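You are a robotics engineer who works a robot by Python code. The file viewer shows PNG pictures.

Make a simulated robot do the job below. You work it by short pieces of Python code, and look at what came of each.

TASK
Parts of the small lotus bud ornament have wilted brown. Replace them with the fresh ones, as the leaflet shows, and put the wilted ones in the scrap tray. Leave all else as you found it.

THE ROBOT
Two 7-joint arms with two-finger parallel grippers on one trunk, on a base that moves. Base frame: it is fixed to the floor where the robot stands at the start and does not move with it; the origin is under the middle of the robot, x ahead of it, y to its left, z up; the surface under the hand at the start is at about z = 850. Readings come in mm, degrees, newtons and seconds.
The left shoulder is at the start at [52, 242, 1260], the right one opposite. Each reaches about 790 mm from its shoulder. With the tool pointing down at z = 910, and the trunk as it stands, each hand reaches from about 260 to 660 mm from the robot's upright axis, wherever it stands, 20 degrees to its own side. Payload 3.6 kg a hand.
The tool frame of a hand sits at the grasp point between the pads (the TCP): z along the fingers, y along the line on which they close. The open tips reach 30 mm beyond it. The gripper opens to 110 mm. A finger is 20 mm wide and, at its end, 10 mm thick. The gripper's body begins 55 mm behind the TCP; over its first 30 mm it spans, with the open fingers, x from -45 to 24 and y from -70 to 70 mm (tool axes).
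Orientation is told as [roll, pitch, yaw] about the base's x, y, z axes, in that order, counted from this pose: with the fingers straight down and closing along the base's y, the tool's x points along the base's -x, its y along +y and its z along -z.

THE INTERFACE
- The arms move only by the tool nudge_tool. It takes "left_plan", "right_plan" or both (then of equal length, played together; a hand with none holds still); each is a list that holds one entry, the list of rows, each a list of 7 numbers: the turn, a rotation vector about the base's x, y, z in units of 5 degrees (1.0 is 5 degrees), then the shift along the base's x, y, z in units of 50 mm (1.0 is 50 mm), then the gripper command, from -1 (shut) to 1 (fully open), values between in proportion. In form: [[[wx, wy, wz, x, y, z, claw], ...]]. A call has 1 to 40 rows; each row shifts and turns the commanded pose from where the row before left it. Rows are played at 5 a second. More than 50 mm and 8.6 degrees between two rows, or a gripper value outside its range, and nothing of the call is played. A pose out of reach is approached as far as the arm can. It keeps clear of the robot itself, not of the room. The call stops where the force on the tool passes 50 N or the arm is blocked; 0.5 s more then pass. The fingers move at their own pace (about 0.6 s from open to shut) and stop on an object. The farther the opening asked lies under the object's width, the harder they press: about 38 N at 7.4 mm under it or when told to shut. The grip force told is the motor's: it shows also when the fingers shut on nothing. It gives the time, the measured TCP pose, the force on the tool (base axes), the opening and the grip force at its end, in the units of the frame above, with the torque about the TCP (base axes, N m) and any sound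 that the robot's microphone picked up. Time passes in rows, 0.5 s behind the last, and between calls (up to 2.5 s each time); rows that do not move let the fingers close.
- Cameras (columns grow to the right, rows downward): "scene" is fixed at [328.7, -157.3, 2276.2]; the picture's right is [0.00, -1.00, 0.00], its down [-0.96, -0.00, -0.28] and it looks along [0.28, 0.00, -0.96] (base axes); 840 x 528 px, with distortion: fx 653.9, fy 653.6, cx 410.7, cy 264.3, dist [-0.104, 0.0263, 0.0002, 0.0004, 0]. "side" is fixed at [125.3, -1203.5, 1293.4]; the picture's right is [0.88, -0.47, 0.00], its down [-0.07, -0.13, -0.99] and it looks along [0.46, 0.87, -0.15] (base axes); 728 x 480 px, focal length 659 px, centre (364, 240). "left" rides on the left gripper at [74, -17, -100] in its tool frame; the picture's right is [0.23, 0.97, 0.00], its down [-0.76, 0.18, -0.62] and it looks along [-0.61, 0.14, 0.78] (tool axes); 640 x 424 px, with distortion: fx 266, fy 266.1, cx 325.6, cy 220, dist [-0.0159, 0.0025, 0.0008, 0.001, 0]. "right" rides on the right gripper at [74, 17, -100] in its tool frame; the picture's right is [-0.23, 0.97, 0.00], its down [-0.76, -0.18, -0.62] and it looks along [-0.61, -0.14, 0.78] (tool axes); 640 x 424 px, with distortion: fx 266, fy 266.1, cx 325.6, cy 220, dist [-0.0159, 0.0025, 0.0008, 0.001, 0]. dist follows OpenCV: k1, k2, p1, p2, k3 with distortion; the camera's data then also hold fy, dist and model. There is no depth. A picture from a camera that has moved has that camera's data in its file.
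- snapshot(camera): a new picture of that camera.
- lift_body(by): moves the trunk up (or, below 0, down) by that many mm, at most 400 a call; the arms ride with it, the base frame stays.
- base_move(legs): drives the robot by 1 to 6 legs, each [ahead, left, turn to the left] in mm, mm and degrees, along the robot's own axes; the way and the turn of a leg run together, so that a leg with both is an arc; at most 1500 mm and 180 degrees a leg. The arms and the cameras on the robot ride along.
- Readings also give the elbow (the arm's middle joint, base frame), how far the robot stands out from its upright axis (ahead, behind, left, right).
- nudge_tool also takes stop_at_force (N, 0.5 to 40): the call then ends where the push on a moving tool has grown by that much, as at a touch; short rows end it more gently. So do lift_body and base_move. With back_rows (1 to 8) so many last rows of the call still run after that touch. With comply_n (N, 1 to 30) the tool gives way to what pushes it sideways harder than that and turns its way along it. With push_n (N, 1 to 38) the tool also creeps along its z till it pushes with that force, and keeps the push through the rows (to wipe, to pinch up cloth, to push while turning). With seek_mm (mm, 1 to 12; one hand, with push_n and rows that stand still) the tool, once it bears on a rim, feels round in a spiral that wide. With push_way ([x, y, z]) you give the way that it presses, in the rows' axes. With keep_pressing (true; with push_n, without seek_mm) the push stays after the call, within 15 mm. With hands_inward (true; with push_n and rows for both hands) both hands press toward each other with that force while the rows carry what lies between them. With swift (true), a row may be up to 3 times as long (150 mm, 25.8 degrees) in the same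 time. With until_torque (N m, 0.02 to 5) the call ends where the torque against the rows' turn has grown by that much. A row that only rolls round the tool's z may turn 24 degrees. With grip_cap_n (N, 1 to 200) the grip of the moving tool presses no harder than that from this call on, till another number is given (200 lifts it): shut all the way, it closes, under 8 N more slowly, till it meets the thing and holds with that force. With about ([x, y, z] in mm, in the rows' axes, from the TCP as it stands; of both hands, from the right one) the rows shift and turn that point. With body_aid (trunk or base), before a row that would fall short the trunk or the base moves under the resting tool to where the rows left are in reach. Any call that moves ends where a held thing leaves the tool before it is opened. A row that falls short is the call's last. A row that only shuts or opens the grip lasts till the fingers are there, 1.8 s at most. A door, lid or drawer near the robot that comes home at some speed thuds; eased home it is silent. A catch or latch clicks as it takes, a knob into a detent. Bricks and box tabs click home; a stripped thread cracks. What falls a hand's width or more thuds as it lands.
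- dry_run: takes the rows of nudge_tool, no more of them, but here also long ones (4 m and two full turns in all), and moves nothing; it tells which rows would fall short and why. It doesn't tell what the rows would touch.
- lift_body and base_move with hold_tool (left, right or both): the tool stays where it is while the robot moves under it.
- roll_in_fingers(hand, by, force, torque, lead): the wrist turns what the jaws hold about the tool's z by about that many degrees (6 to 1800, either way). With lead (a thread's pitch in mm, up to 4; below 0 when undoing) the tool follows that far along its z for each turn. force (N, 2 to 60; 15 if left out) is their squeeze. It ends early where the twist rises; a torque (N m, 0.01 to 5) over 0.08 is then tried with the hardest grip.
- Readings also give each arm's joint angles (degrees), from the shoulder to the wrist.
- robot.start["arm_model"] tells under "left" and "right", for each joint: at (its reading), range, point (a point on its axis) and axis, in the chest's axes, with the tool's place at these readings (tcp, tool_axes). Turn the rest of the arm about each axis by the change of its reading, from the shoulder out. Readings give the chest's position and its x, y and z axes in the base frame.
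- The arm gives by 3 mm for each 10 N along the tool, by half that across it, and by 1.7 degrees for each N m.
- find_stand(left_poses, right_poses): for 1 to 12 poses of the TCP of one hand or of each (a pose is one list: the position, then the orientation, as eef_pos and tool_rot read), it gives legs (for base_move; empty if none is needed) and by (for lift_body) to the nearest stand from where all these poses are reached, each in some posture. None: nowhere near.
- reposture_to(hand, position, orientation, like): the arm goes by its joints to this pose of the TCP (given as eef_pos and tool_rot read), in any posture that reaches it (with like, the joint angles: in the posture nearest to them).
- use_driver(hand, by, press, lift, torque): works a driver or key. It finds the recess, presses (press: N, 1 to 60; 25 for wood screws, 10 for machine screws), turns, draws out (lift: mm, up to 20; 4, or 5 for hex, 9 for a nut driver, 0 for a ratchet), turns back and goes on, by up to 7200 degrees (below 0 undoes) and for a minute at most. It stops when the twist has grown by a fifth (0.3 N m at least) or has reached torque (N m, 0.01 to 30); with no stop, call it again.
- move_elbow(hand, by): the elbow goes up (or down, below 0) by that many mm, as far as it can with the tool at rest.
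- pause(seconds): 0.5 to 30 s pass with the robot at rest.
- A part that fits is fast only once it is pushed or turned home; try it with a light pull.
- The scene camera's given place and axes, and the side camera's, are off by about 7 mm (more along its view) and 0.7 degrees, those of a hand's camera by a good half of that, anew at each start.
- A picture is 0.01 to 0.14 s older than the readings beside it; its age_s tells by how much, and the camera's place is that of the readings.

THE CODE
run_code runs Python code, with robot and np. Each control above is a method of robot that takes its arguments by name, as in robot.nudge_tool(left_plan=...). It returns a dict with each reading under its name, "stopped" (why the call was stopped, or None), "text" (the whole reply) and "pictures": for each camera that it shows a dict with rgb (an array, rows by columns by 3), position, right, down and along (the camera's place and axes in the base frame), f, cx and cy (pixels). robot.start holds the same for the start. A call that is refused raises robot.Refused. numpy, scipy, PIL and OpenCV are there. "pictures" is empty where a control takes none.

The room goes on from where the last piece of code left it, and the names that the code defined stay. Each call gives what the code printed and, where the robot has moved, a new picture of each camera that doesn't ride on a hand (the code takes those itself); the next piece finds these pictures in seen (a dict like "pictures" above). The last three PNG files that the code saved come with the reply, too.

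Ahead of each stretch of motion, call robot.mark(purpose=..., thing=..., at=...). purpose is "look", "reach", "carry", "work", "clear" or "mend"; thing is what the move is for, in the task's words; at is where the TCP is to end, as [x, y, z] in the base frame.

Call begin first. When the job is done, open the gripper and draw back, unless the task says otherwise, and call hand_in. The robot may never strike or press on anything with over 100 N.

Request:
begin()

```text
The code runs in /workdir/runs/start0.
time: 0.0
left_eef_pos: [342.5, 66.5, 1274.1]
left_tool_rot: [0.0, 0.0, 0.1]
left_force: [-0.1, -1.0, 0.5]
left_wrist_torque: [0.0, 0.02, -0.02]
left_opening: 110.0
left_grasp_force: 0.1
left_joint angles: [120.9, 24.7, -79.4, 109.3, -104.8, 126.4, -134.8]
left_elbow: [315.3, 346.5, 1391.6]
right_eef_pos: [313.5, -149.6, 1253.6]
right_tool_rot: [-0.1, 0.2, 0.0]
right_force: [0.3, 0.0, 1.0]
right_wrist_torque: [0.0, -0.02, 0.04]
right_opening: 110.0
right_grasp_force: 0.1
right_joint angles: [122.2, 42.0, -81.0, 124.2, -101.1, 124.4, -136.8]
right_elbow: [274.1, -427.4, 1381.9]
trunk travel left (down, up): [-375.0, 388.0]
robot x, y, heading: [-0.3, -0.2, 0.1]
stands out: [403.0, 270.0, 408.0, 495.0]
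chest position: [32.7, -0.2, 1262.1]
chest axes: [[0.996, 0.0, -0.0891], [0.0, 1.0, 0.0], [0.0891, 0.0, 0.996]]
at 0 s; pictures: scene, side
```

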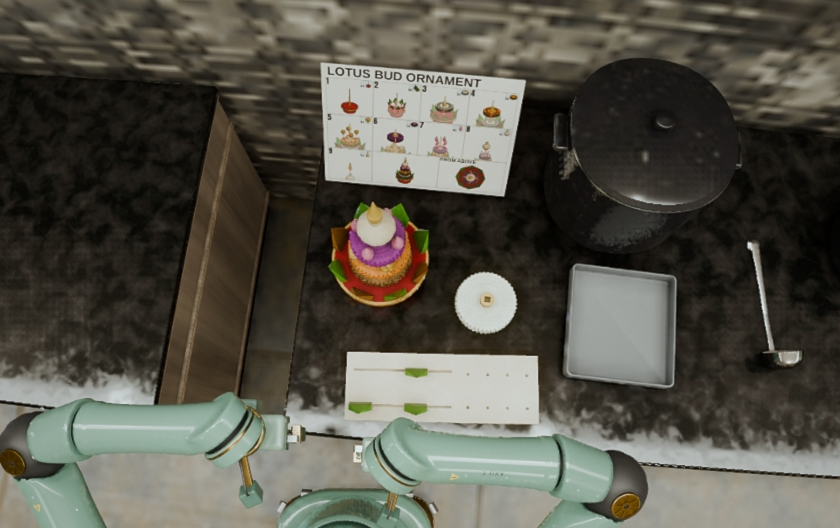

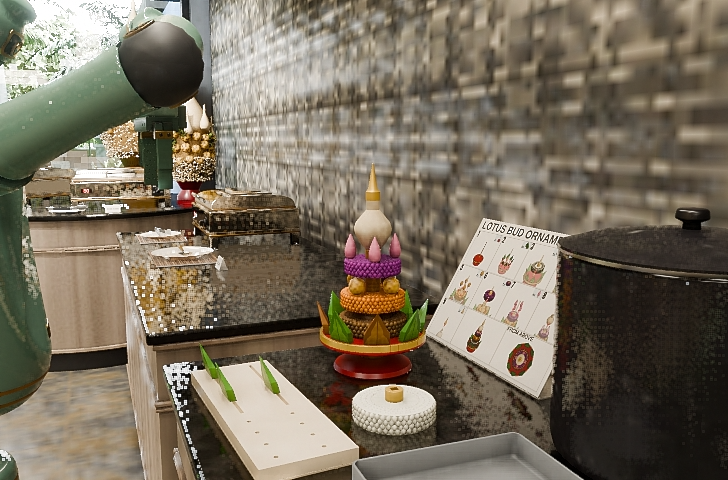

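```python
from PIL import Image
import cv2, os
print(robot.start.keys())
print(robot.start['arm_model'])
P={}
for c in ['scene','side','left','right']:
    r=robot.snapshot(camera=c)
    print(r.keys() if c=='scene' else '')
    P[c]=r['pictures'][c]
    print(c,{k:v for k,v in P[c].items() if k!='rgb'})
def save(img,name,box=None,s=1):
    im=Image.fromarray(np.asarray(img).astype(np.uint8))
    if box: im=im.crop(box)
    if s!=1: im=im.resize((int(im.width*s),int(im.height*s)),Image.LANCZOS)
    im.save(name)
save(P['scene']['rgb'],'a.png',(305,50,545,210),5)
save(P['left']['rgb'],'b.png',None,2)
save(P['right']['rgb'],'c.png',None,2)
print(os.getcwd())
```

```text
dict_keys(['stopped', 'text', 'time', 'left_eef_pos', 'left_tool_rot', 'left_force', 'left_wrist_torque', 'left_opening', 'left_grasp_force', 'left_joint angles', 'left_elbow', 'right_eef_pos', 'right_tool_rot', 'right_force', 'right_wrist_torque', 'right_opening', 'right_grasp_force', 'right_joint angles', 'right_elbow', 'trunk travel left (down, up)', 'robot x, y, heading', 'stands out', 'chest position', 'chest axes', 'pictures', 'arm_model'])
{'left': {'at': [120.92, 24.73, -79.36, 109.27, -104.84, 126.38, -134.84], 'range': [[-66.0, 170.0], [-23.0, 147.0], [-147.0, 147.0], [2.0, 144.0], [-164.0, 164.0], [-164.0, 164.0], [-172.0, 172.0]], 'point': [[19.4, 173.7, 0.2], [19.4, 241.8, 0.2], [92.3, 280.9, 43.9], [270.0, 346.3, 156.7], [292.6, 258.8, 191.1], [289.9, 66.8, 229.2], [294.8, 66.7, 174.5]], 'axis': [[0.0, -1.0, 0.0], [-0.5142, 0.0, 0.8577], [-0.779, -0.4184, -0.467], [0.5716, -0.1677, -0.8032], [0.0138, 0.9807, -0.1949], [0.5669, 0.6117, 0.5518], [-0.0882, 0.0008, 0.9961]], 'slides': [False, False, False, False, False, False, False], 'tcp': [306.7, 66.6, 40.0], 'tool_axes': [[-0.9961, -0.0011, -0.0882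], [-0.001, 1.0, -0.0009], [0.0882, -0.0008, -0.9961]]}, 'right': {'at': [122.19, 41.99, -80.98, 124.19, -101.09, 124.44, -136.79], 'range': [[-66.0, 170.0], [-23.0, 147.0], [-147.0, 147.0], [2.0, 144.0], [-164.0, 164.0], [-164.0, 164.0], [-172.0, 172.0]], 'point': [[19.4, -173.6, 0.2], [19.4, -241.6, 0.2], [78.3, -304.3, 37.3], [229.5, -429.0, 138.0], [256.1, -342.5, 171.9], [263.9, -149.9, 206.9], [268.8, -149.9, 152.1]], 'axis': [[0.0, -1.0, 0.0], [0.533, 0.0, -0.8461], [0.6289, -0.669, 0.3962], [-0.6152, -0.1165, 0.7797], [0.0399, 0.9831, 0.1784], [-0.5466, 0.6309, -0.5506], [0.0887, 0.0003, -0.9961]], 'slides': [False, False, False, False, False, False, False], 'tcp': [280.8, -149.9, 17.6], 'tool_axes': [[-0.9961, -0.0006, -0.0887], [-0.0006, 1.0, 0.0002], [0.0887, 0.0003, -0.9961]]}}
dict_keys(['stopped', 'text', 'taken', 'pictures'])
scene {'position': array([ 328.7, -157.3, 2276.2]), 'right': array([ 0.0031, -1.    ,  0.    ]), 'down': array([-0.9605, -0.003 , -0.2784]), 'along': array([ 2.784e-01,  9.000e-04, -9.605e-01]), 'f': 653.9, 'cx': 410.7, 'cy': 264.3, 'fy': 653.6, 'dist': array([-0.104 ,  0.0263,  0.0002,  0.0004,  0.    ]), 'model': 'radial', 'age_s': 0.039}

side {'position': array([  125.3, -1203.5,  1293.4]), 'right': array([ 0.8847, -0.4662,  0.    ]), 'down': array([-0.0706, -0.134 , -0.9885]), 'along': array([ 0.4609,  0.8745, -0.1515]), 'f': 659.4, 'cx': 364.0, 'cy': 240.0, 'age_s': 0.051}

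left {'position': array([ 268.9,   49.1, 1374.3]), 'right': array([-2.278e-01,  9.737e-01, -8.000e-04]), 'down': array([0.7613, 0.1787, 0.6233]), 'along': array([ 0.607 ,  0.1414, -0.782 ]), 'f': 266.0, 'cx': 325.6, 'cy': 220.0, 'fy': 266.1, 'dist': array([-0.0159,  0.0025,  0.0008,  0.001 ,  0.    ]), 'model': 'radial', 'age_s': 0.043}

right {'position': array([ 239.7, -133.7, 1354.9]), 'right': array([0.2263, 0.9741, 0.0025]), 'down': array([ 0.7629, -0.1789,  0.6213]), 'along': array([ 0.6056, -0.1387, -0.7835]), 'f': 266.0, 'cx': 325.6, 'cy': 220.0, 'fy': 266.1, 'dist': array([-0.0159,  0.0025,  0.0008,  0.001 ,  0.    ]), 'model': 'radial', 'age_s': 0.023}
/workdir/runs/start0
at 0 s; pictures: a.png, b.png, c.png
```

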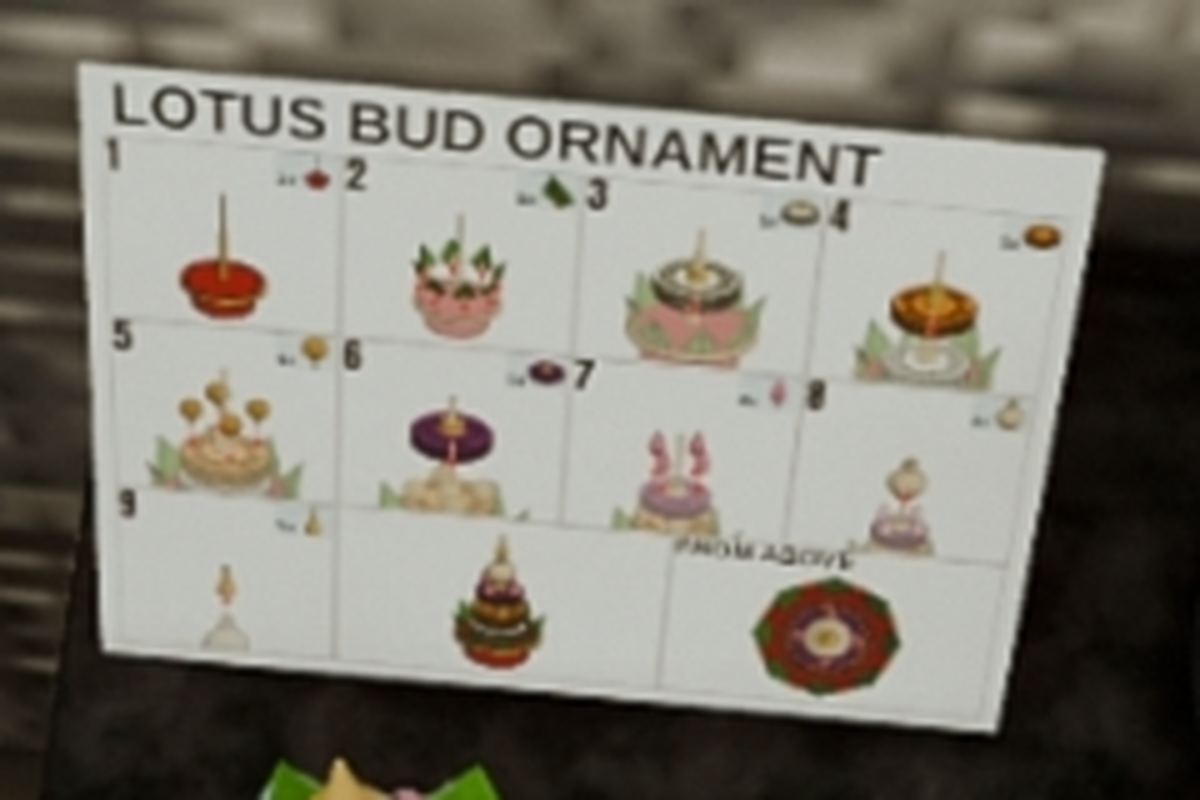

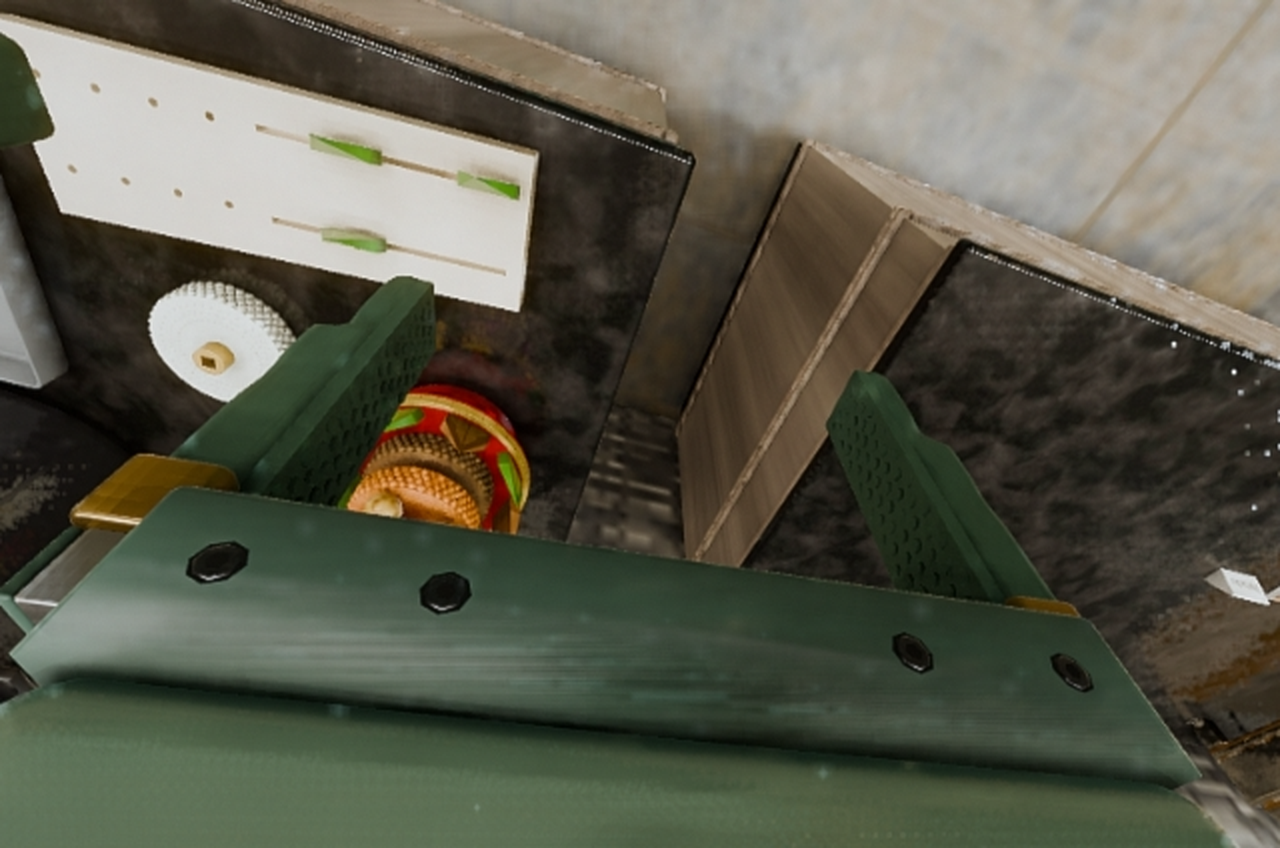

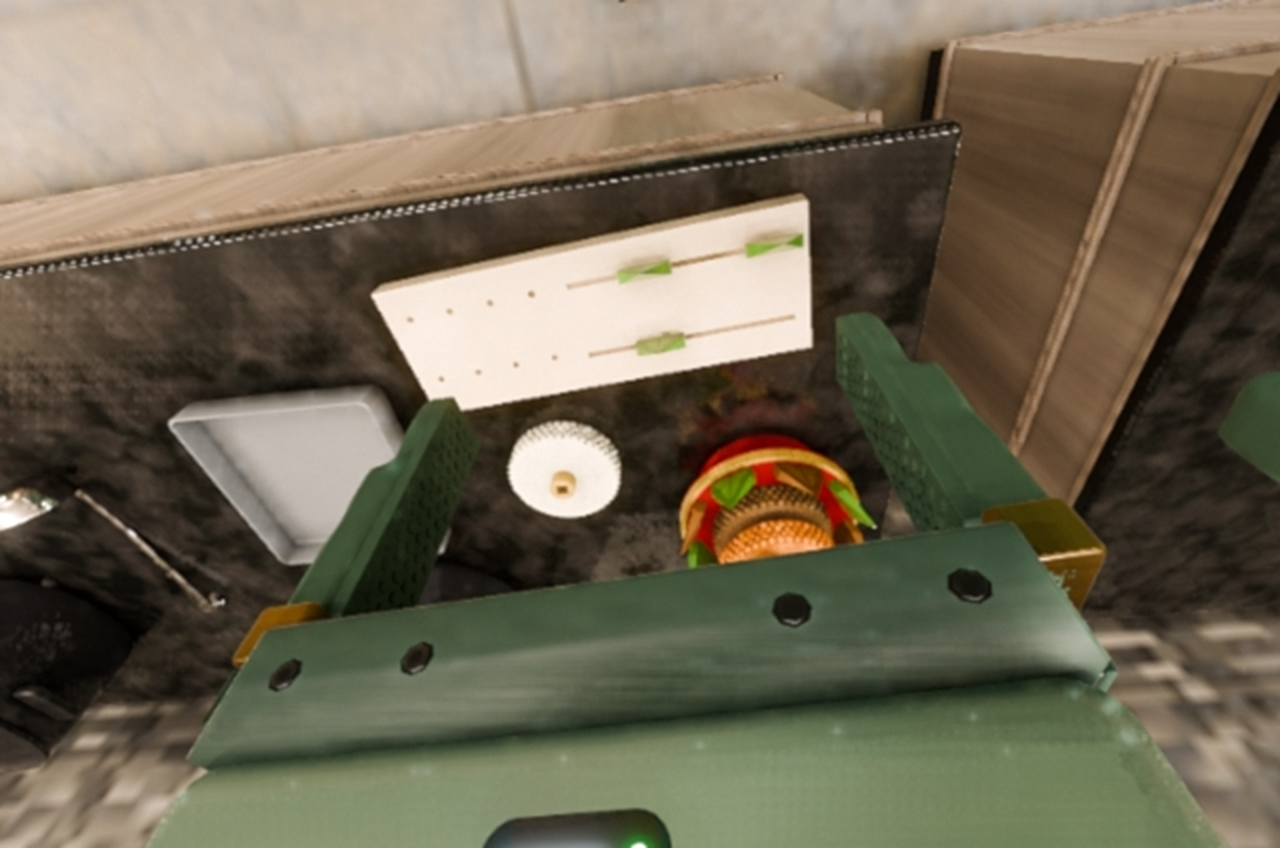

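```python
def snap(c,n=1):
    ps=[robot.snapshot(camera=c)['pictures'][c] for _ in range(n)]
    p=dict(ps[-1]); p['rgb']=np.mean([q['rgb'].astype(float) for q in ps],0).round().astype(np.uint8)
    return p
S0=snap('scene',6); D0=snap('side',6); L0=snap('left',4); R0=snap('right',4)
save(S0['rgb'],'a.png',(315,190,445,320),8)
save(D0['rgb'],'b.png',(300,150,460,400),5)
save(D0['rgb'],'c.png',(420,205,580,410),6)
```

```text
at 0 s; pictures: a.png, b.png, c.png
```

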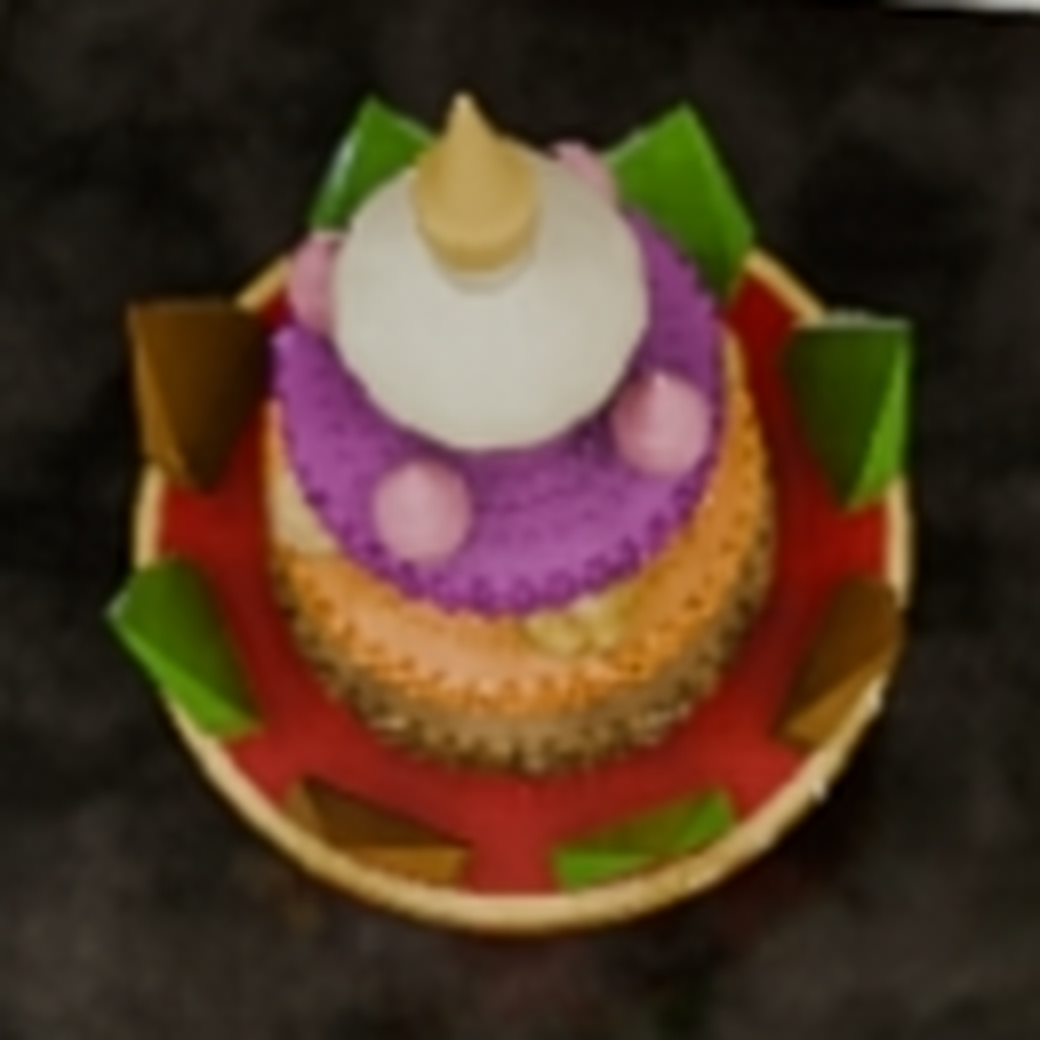

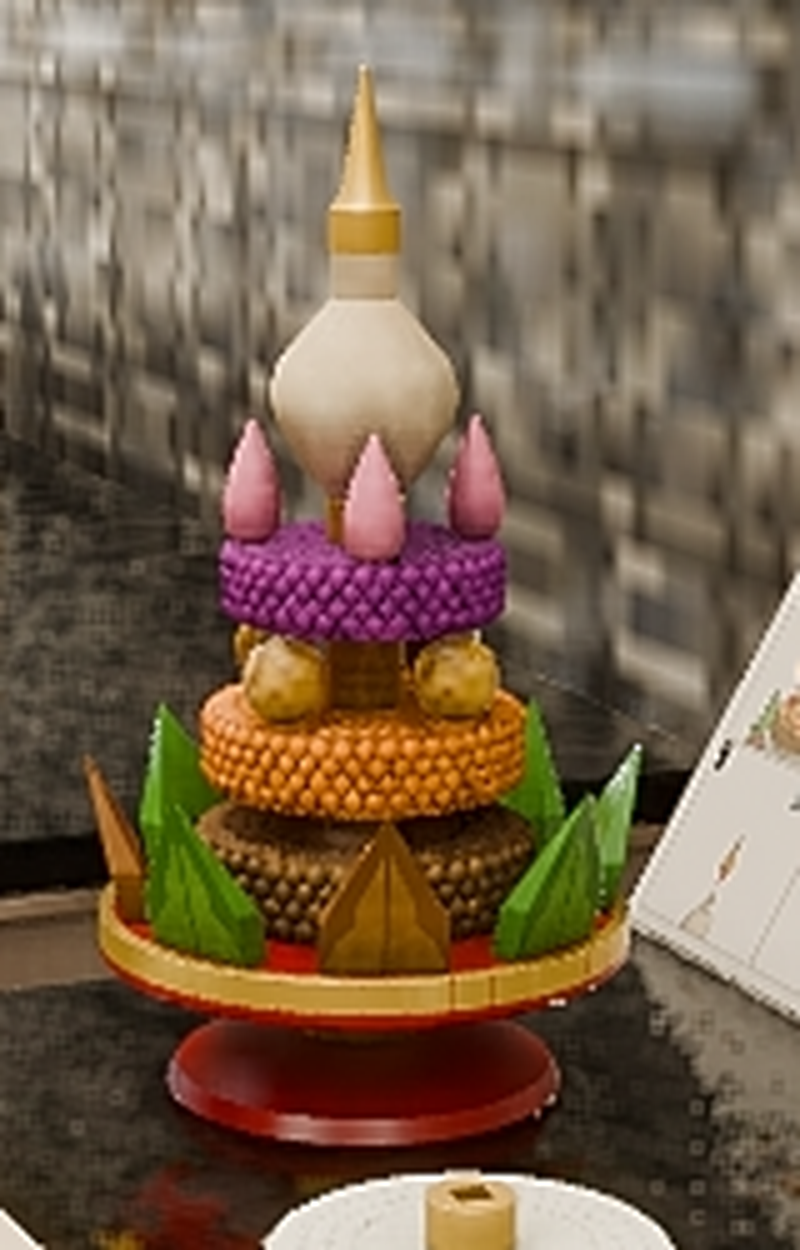

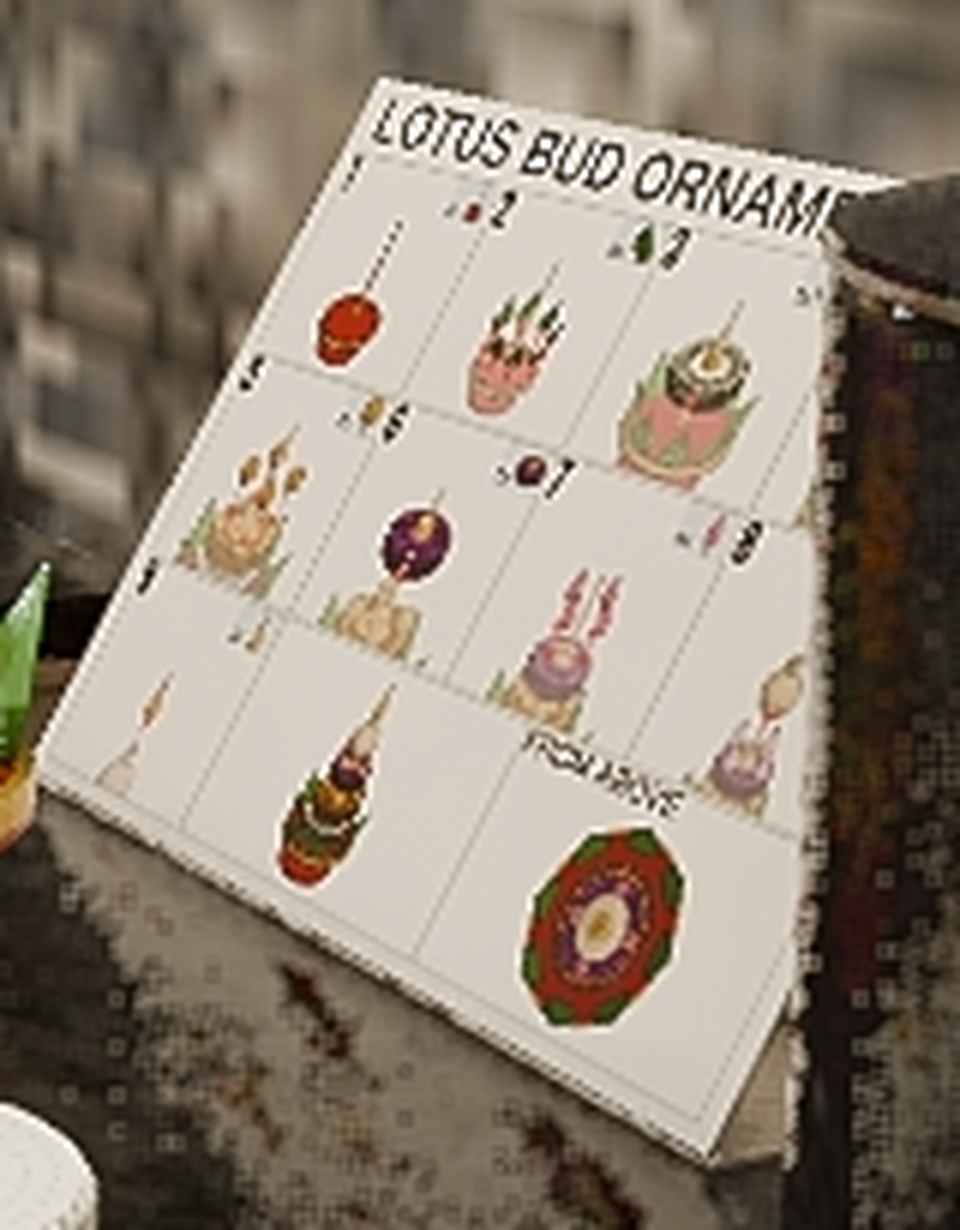

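```python
from scipy.spatial.transform import Rotation as Rot
from scipy.optimize import least_squares
def Kof(p): return np.array([[p['f'],0,p['cx']],[0,p.get('fy',p['f']),p['cy']],[0,0,1.]])
def Dof(p): return np.array(p.get('dist',np.zeros(5)),float)
def Rof(p):
    M=np.array([p['right'],p['down'],p['along']],float); u,s,v=np.linalg.svd(M); return u@v
def ray(p,uv):
    x=cv2.undistortPoints(np.array([[uv]],float),Kof(p),Dof(p))[0,0]
    d=Rof(p).T@np.array([x[0],x[1],1]); return np.array(p['position'],float),d/np.linalg.norm(d)
def proj(p,X):
    X=np.atleast_2d(np.array(X,float)); Xc=(X-p['position'])@Rof(p).T
    return cv2.projectPoints(Xc,np.zeros(3),np.zeros(3),Kof(p),Dof(p))[0][:,0,:]
def onz(p,uv,z):
    o,d=ray(p,uv); return o+d*(z-o[2])/d[2]
def tri(obs):
    A=np.zeros((3,3));b=np.zeros(3)
    rs=[ray(p,uv) for p,uv in obs]
    for o,d in rs:
        M=np.eye(3)-np.outer(d,d);A+=M;b+=M@o
    X=np.linalg.solve(A,b)
    return X,[round(float(np.linalg.norm(np.cross(X-o,d))),1) for o,d in rs]
np.set_printoptions(precision=1,suppress=True,linewidth=160)
def cz(box,s,x,y): return (box[0]+(x+0.5)/s-0.5, box[1]+(y+0.5)/s-0.5)
bs=(315,190);bd=(300,150)
print('tip',tri([(S0,cz(bs,8,463,92)),(D0,cz(bd,5,364,64))]))
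print('brown leaf near',tri([(S0,cz(bs,8,893,640)),(D0,cz(bd,5,388,822))]))
print('brown far',tri([(S0,cz(bs,8,130,305)),(D0,cz(bd,5,88,755))]))
save(S0['rgb'],'a.png',(335,255,555,435),5)
save(D0['rgb'],'b.png',(180,335,450,480),5)
save(R0['rgb'],'c.png',(170,80,450,290),5)
```

```text
tip (array([ 733.7,  -90.2, 1250.1]), [3.3, 3.3])
brown leaf near (array([ 690.8, -187. ,  980. ]), [2.5, 2.5])
brown far (array([727.4,  30.3, 970.7]), [59.7, 59.7])
at 0 s; pictures: a.png, b.png, c.png
```

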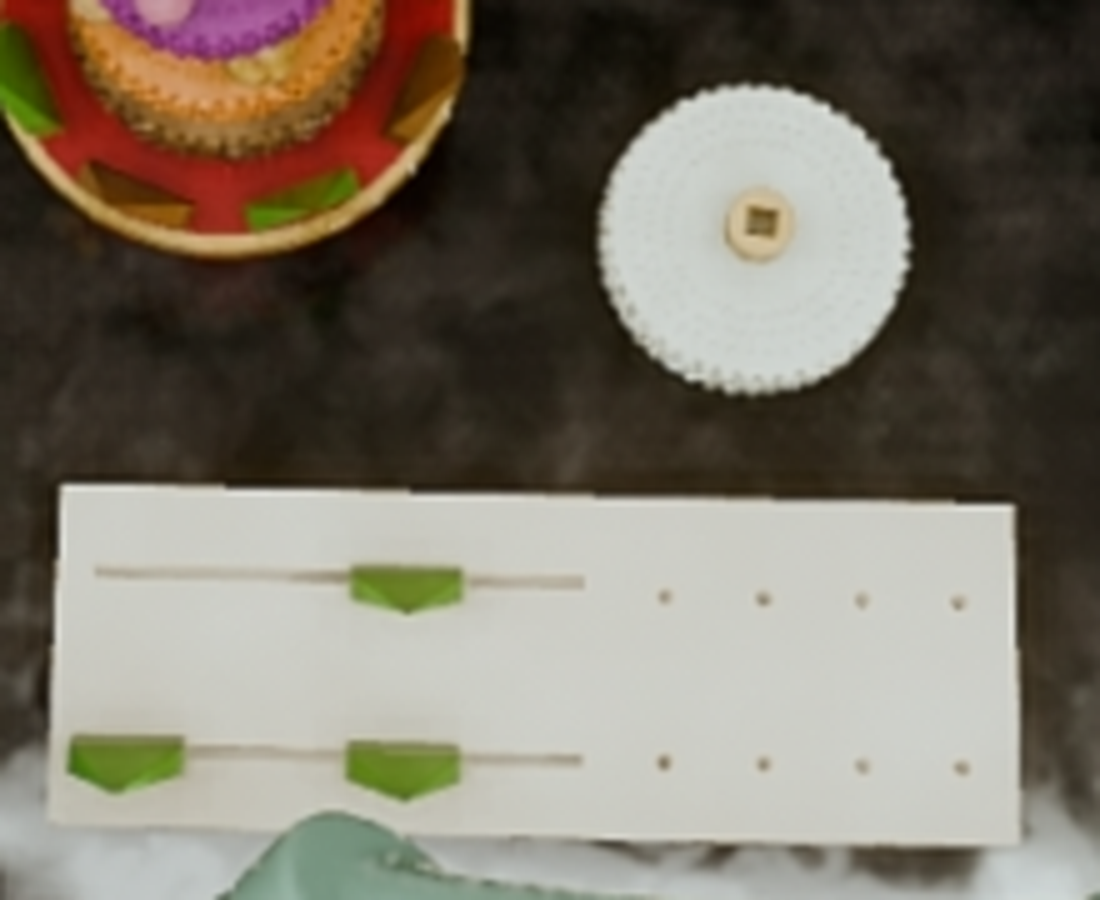

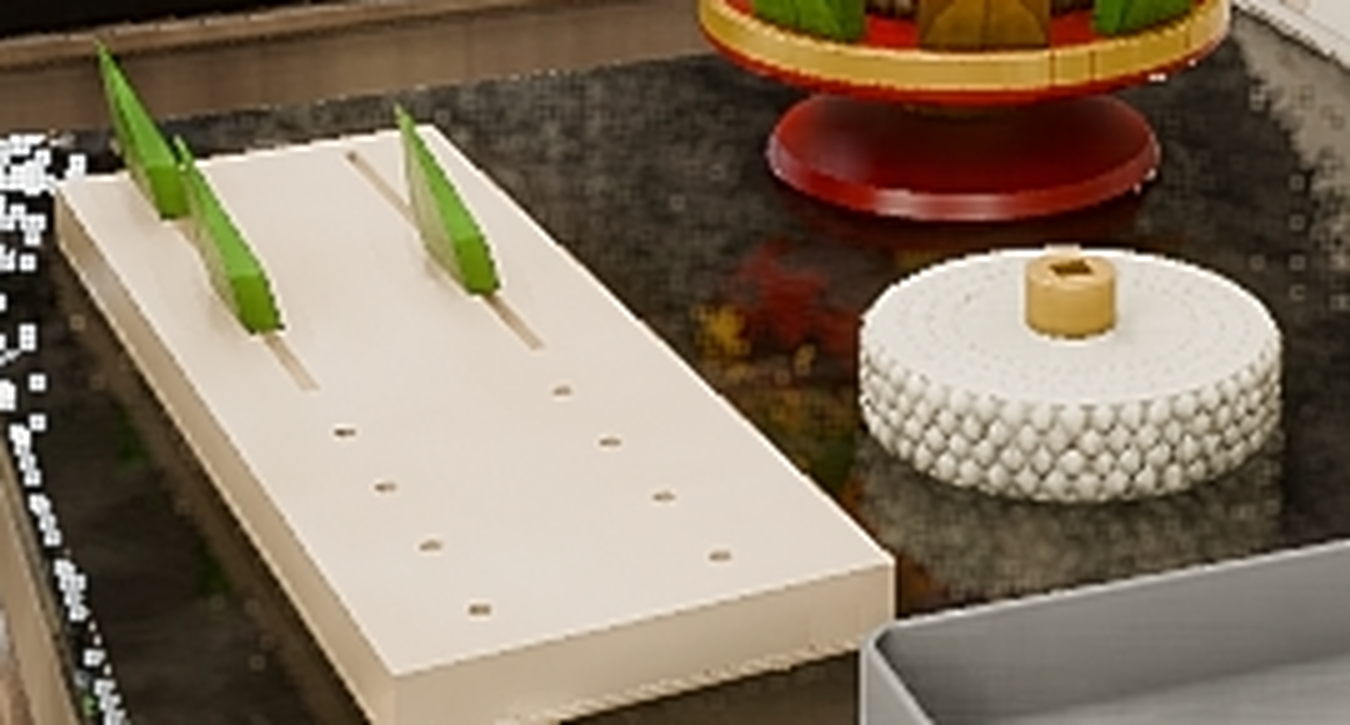

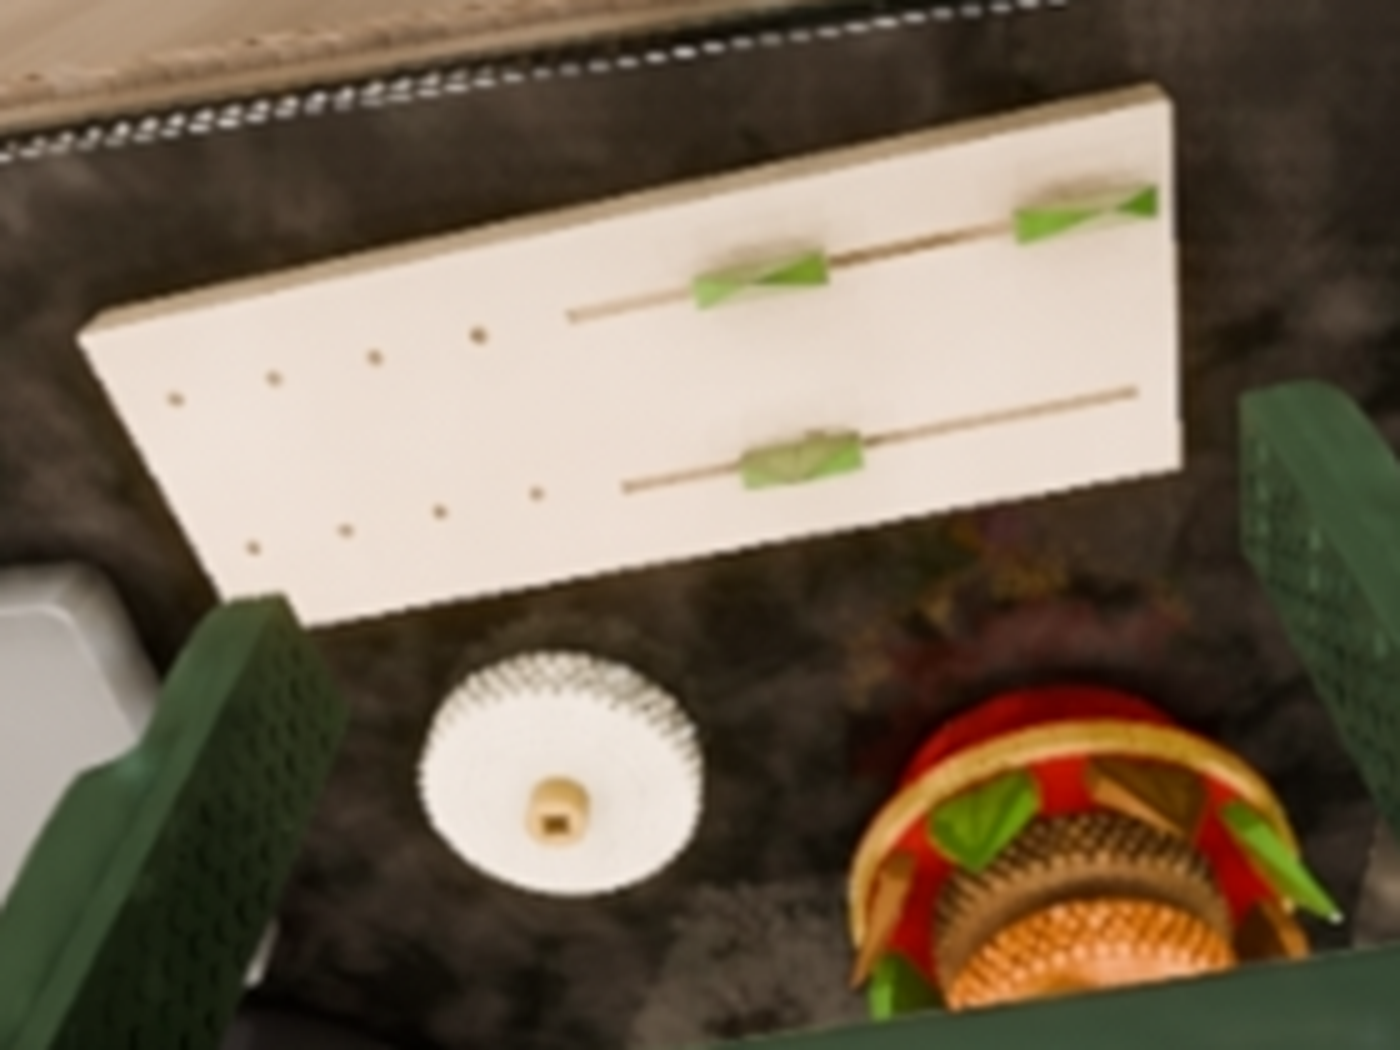

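```python
def blob(p,uv,r=3,dark=True):
    g=p['rgb'].astype(float).mean(2)
    u,v=uv
    for _ in range(3):
        ui,vi=int(round(u)),int(round(v))
        w=g[vi-r:vi+r+1,ui-r:ui+r+1]
        bg=np.median(np.r_[w[0],w[-1],w[:,0],w[:,-1]])
        a=(bg-w) if dark else (w-bg)
        a=np.clip(a-0.15*a.max(),0,None)
        yy,xx=np.mgrid[vi-r:vi+r+1,ui-r:ui+r+1]
        u,v=(a*xx).sum()/a.sum(),(a*yy).sum()/a.sum()
    return (u,v)
for p,n in [(S0,'scene'),(D0,'side'),(L0,'left'),(R0,'right')]: p['cam']=n
OBS=[]  # (pic, name, uv, sigma)
def add(p,box,s,d,refine=False,sig=0.5):
    for k,xy in d.items():
        uv=cz(box,s,*xy)
        if refine: uv=blob(p,uv)
        OBS.append((p,k,uv,sig))
add(S0,(335,255),5,dict(f1=(665,597),f2=(764,599),f3=(862,600),f4=(958,602),n1=(664,762),n2=(763,764),n3=(863,766),n4=(962,767)),True,0.3)
add(S0,(335,255),5,dict(cFL=(62,486),cFR=(1015,506),cNR=(1020,843),cNL=(49,822),whub=(762,221)))
add(D0,(180,335),5,dict(n1=(345,432),n2=(386,487),n3=(431,545),n4=(480,609),f1=(562,391),f2=(610,442),f3=(664,496),f4=(720,555)),True,0.3)
add(D0,(180,335),5,dict(cNL=(57,184),cFL=(432,126),cFR=(893,558),cNR=(396,676),whub=(1071,267),tA=(99,42),tB=(178,136),tC=(398,104)))
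add(S0,(335,255),5,dict(tA=(116,794),tB=(405,801),tC=(407,613)),sig=0.7)
add(R0,(170,80),5,dict(n1=(478,335),n2=(375,357),n3=(274,378),n4=(176,399),f1=(537,493),f2=(440,512),f3=(346,530),f4=(253,547)),True,0.3)
add(R0,(170,80),5,dict(cNL=(1171,101),cFL=(1183,467),cNR=(79,338),whub=(556,824)))
add(L0,(0,0),2,dict(n1=(210,116),n2=(153,102),n3=(96,88),f1=(229,204),f2=(178,192),f3=(125,181),f4=(72,169)),True,0.3)
add(L0,(0,0),2,dict(cNL=(539,154),cFL=(520,311),cFR=(62,212),whub=(208,362)),sig=0.8)
add(S0,bs,8,dict(tip=(463,92)),sig=0.7); add(D0,bd,5,dict(tip=(364,64)),sig=0.7)
CAMS=['scene','side','left','right']
CORR={c:np.zeros(6) for c in CAMS}
def corr(p,cv=None):
    cv=CORR[p['cam']] if cv is None else cv
    R=Rof(p); q=dict(p)
    q['position']=np.array(p['position'])+R.T@cv[:3]
    R2=Rot.from_rotvec(np.radians(cv[3:])).as_matrix()@R
    q['right'],q['down'],q['along']=R2
    return q
PTS={}
EXTRA=[]
def bundle(verbose=True):
    names=sorted({k for _,k,_,_ in OBS if sum(o[1]==k for o in OBS)>1 or k in PTS})
    for k in names:
        if k not in PTS: PTS[k]=tri([(corr(o[0]),o[2]) for o in OBS if o[1]==k])[0]
    ob=[o for o in OBS if o[1] in names]
    pics=list({id(o[0]):o[0] for o in ob}.values())
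    hp=[p for p in pics if p['cam'] in('left','right')]
    x0=np.r_[np.concatenate([CORR[c] for c in CAMS]),np.concatenate([PTS[k] for k in names]),np.zeros(6*len(hp))]
    n0=24+3*len(names)
    def f(x):
        cv={c:x[6*i:6*i+6] for i,c in enumerate(CAMS)}
        X={k:x[24+3*i:27+3*i] for i,k in enumerate(names)}
        r=[]
        for p in pics:
            c=cv[p['cam']].copy()
            for j,h in enumerate(hp):
                if h is p: c=c+x[n0+6*j:n0+6*j+6]
            q=corr(p,c); oo=[o for o in ob if o[0] is p]
            r.append(((proj(q,[X[o[1]] for o in oo])-np.array([o[2] for o in oo]))/np.array([[o[3]] for o in oo])).ravel())
        for c in CAMS:
            k=1 if c in('scene','side') else 0.55
            r.append(cv[c]/(k*np.array([4,4,7,.45,.45,.45])))
        r.append((x[n0:].reshape(-1,6)/np.array([.3,.3,.3,.08,.08,.08])).ravel())
        for e in EXTRA: r.append(np.atleast_1d(e(X,cv)))
        return np.concatenate(r)
    s=least_squares(f,x0,loss='soft_l1',f_scale=2)
    for i,c in enumerate(CAMS): CORR[c]=s.x[6*i:6*i+6]
    for i,k in enumerate(names): PTS[k]=s.x[24+3*i:27+3*i]
    if verbose:
        print('rms',np.sqrt(np.mean(s.fun**2)))
        for c in CAMS: print(c,np.round(CORR[c],2).tolist())
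        for k in names: print(k,PTS[k])
    return s
EXTRA.append(lambda X,cv: np.array([X[k][2]-X['n1'][2] for k in ['n2','n3','n4','f1','f2','f3','f4','cFL','cFR','cNL','cNR']])/0.3)
s=bundle()
```

```text
rms 0.4559425238844374
scene [0.97, 1.83, -2.31, 0.45, -0.35, 0.11]
side [2.99, -2.36, 0.16, -0.14, 0.27, -0.18]
left [-1.65, 0.05, 5.34, 0.05, 0.17, -0.31]
right [1.58, -1.3, -5.33, -0.04, -0.08, 0.08]
cFL [525.1 -29.3 877.7]
cFR [ 517.  -438.8  877.7]
cNL [382.1 -26.9 877.7]
cNR [ 374.4 -436.1  877.6]
f1 [ 478.  -288.3  877.7]
f2 [ 476.9 -330.   877.6]
f3 [ 476.4 -372.1  877.7]
f4 [ 475.4 -413.8  877.6]
n1 [ 408.3 -286.6  877.7]
n2 [ 407.3 -328.5  877.7]
n3 [ 406.6 -370.3  877.7]
n4 [ 405.7 -412.4  877.6]
tA [391.9 -60.5 939.7]
tB [ 389.5 -176.6  940.5]
tC [ 464.2 -177.1  939.7]
tip [ 723.2  -99.3 1255.1]
whub [ 636.1 -330.7  903.3]
at 0 s; pictures: none, as the robot has not moved
```

```python
Sc,Dc=corr(S0),corr(D0)
ax=PTS['tip'][:2]
def onplane(p,uv,axy):
    o,d=ray(p,uv); n=np.r_[axy-o[:2],0]; n/=np.linalg.norm(n)
    t=(np.r_[axy,0]-o)@n/(d@n); X=o+t*d
    side=np.array([n[1],-n[0],0])
    return round(float((X-np.r_[axy,0])@side),1),round(float(X[2]),1)
for k,xy in dict(tip=(364,64),spL=(329,208),spR=(402,208),spbL=(329,252),spbR=(402,252),neckL=(331,296),neckR=(399,296),budL=(270,395),budR=(460,395),budbotL=(325,492),
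   pinkLtip=(251,417),pinkRtip=(476,414),purTL=(219,548),purTR=(507,545),purBL=(219,608),purBR=(507,606),hubL=(329,670),hubR=(402,670),orTL=(199,715),orTR=(527,712),orBL=(201,778),orBR=(526,776),brTL=(196,835),brTR=(537,835),
   plateL=(98,912),plateR=(631,905),plateL2=(98,945),footL=(167,1075),footR=(560,1075)).items():
    print(k,onplane(Dc,cz(bd,5,*xy),ax))
aw=PTS['whub'][:2]
for k,xy in dict(hubTL=(1026,268),hubTR=(1116,268),hubBL=(1026,322),hubBR=(1116,322),TL=(860,330),TR=(1282,330),BL=(861,410),BR=(1281,410)).items():
    print('w',k,onplane(Dc,cz((180,335),5,*xy),aw))
save(D0['rgb'],'a.png',(330,155,420,290),9)
save(D0['rgb'],'b.png',(310,260,440,385),9)
save(D0['rgb'],'c.png',(340,375,450,445),12)
```

```text
tip (-0.7, 1254.9)
spL (-14.1, 1200.5)
spR (13.7, 1200.4)
spbL (-14.2, 1183.7)
spbR (13.7, 1183.6)
neckL (-13.5, 1166.8)
neckR (12.5, 1166.8)
budL (-37.0, 1128.7)
budR (35.9, 1128.6)
budbotL (-16.0, 1090.9)
pinkLtip (-44.4, 1120.2)
pinkRtip (42.1, 1121.2)
purTL (-57.1, 1069.0)
purTR (54.2, 1070.1)
purBL (-57.3, 1045.4)
purBR (54.3, 1046.1)
hubL (-14.7, 1020.8)
hubR (13.7, 1020.8)
orTL (-65.5, 1002.9)
orTR (62.3, 1004.0)
orBL (-64.9, 977.7)
orBR (62.1, 978.4)
brTL (-67.1, 954.7)
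brTR (66.5, 954.7)
plateL (-106.0, 923.6)
plateR (103.5, 926.4)
plateL2 (-106.2, 910.1)
footL (-79.5, 856.8)
footR (76.2, 856.9)
w hubTL (-14.3, 903.0)
w hubTR (14.5, 903.4)
w hubBL (-14.3, 884.8)
w hubBR (14.6, 885.2)
w TL (-67.8, 881.3)
w TR (67.7, 883.3)
w BL (-67.7, 854.1)
w BR (67.7, 856.3)
at 0 s; pictures: a.png, b.png, c.png
```

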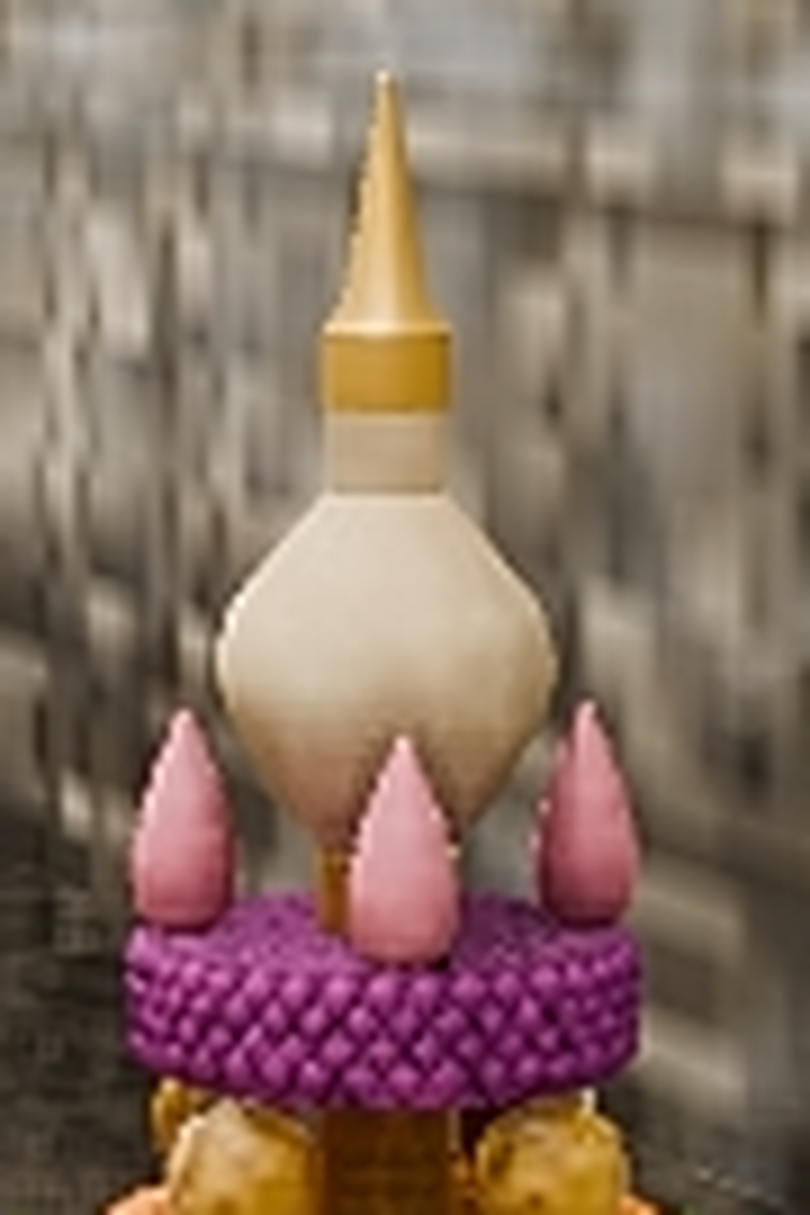

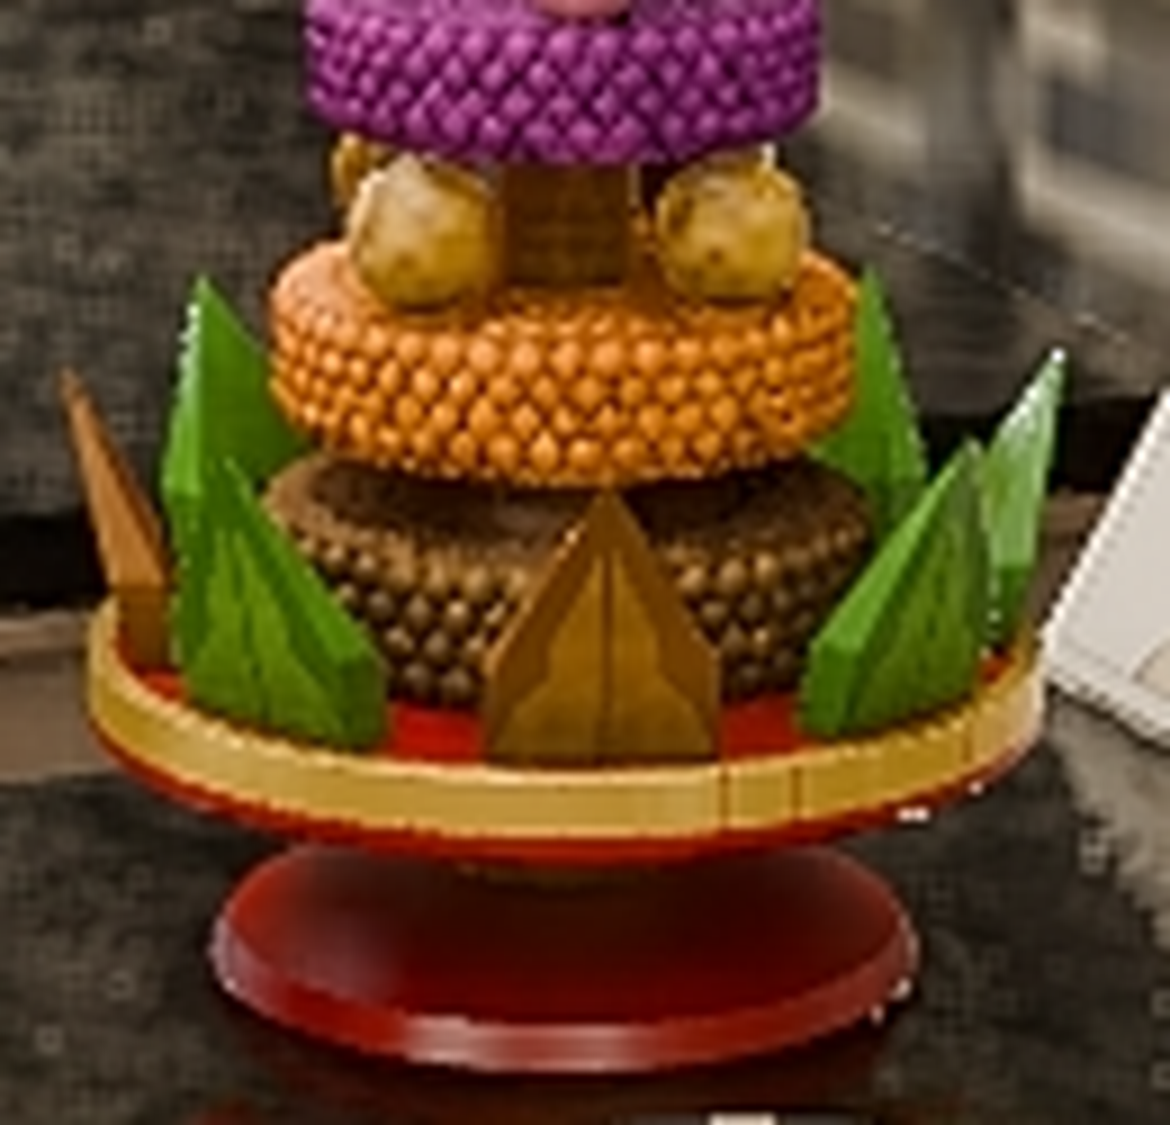

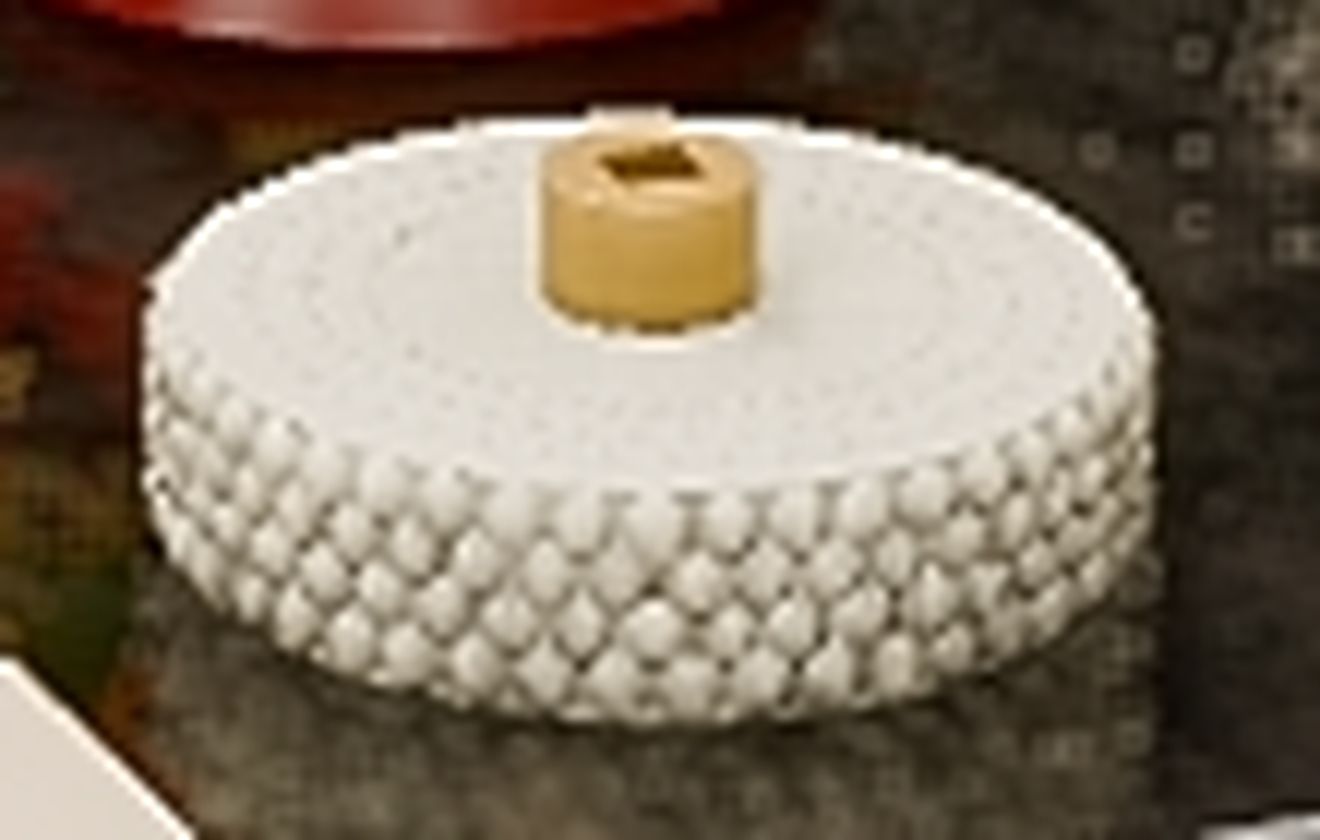

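```python
S1=snap('scene',16); S1['cam']='scene'
D1=snap('side',10); D1['cam']='side'
cs=[cz((305,50),5,*q) for q in [(79,63),(1106,150),(997,733),(104,652)]]
TLc=tri([(Sc,cs[0]),(Dc,cz((420,205),6,380,77))]); BRc=tri([(Sc,cs[2]),(Dc,cz((420,205),6,712,1163))]); BLc=tri([(Sc,cs[3]),(Dc,cz((420,205),6,30,770))])
print(TLc,BRc,BLc)
TL,BR,BL=TLc[0],BRc[0],BLc[0]
print(np.linalg.norm(BR-BL),np.linalg.norm(TL-BL))
def rect(p,k=3.5):
    W=int(np.linalg.norm(BR-BL)*k);H=int(np.linalg.norm(TL-BL)*k)
    a,b=np.meshgrid(np.linspace(0,1,W),np.linspace(0,1,H))
    X=TL+a[...,None]*(BR-BL)+b[...,None]*(BL-TL)
    uv=proj(p,X.reshape(-1,3)).reshape(H,W,2).astype(np.float32)
    return cv2.remap(p['rgb'],uv[...,0],uv[...,1],cv2.INTER_LANCZOS4)
a=rect(corr(S1)).astype(float); a=np.clip(a+1.2*(a-cv2.GaussianBlur(a,(0,0),6)),0,255)
save(a,'a.png'); save(rect(corr(D1)),'b.png')
```

```text
(array([1080.4,   21.6, 1118. ]), [0.7, 0.7]) (array([ 892.9, -383.6,  855.9]), [0.1, 0.1]) (array([930.7,  35. , 857.2]), [0.3, 0.3])
420.3095974784919 300.944781836406
at 0 s; pictures: a.png, b.png
```

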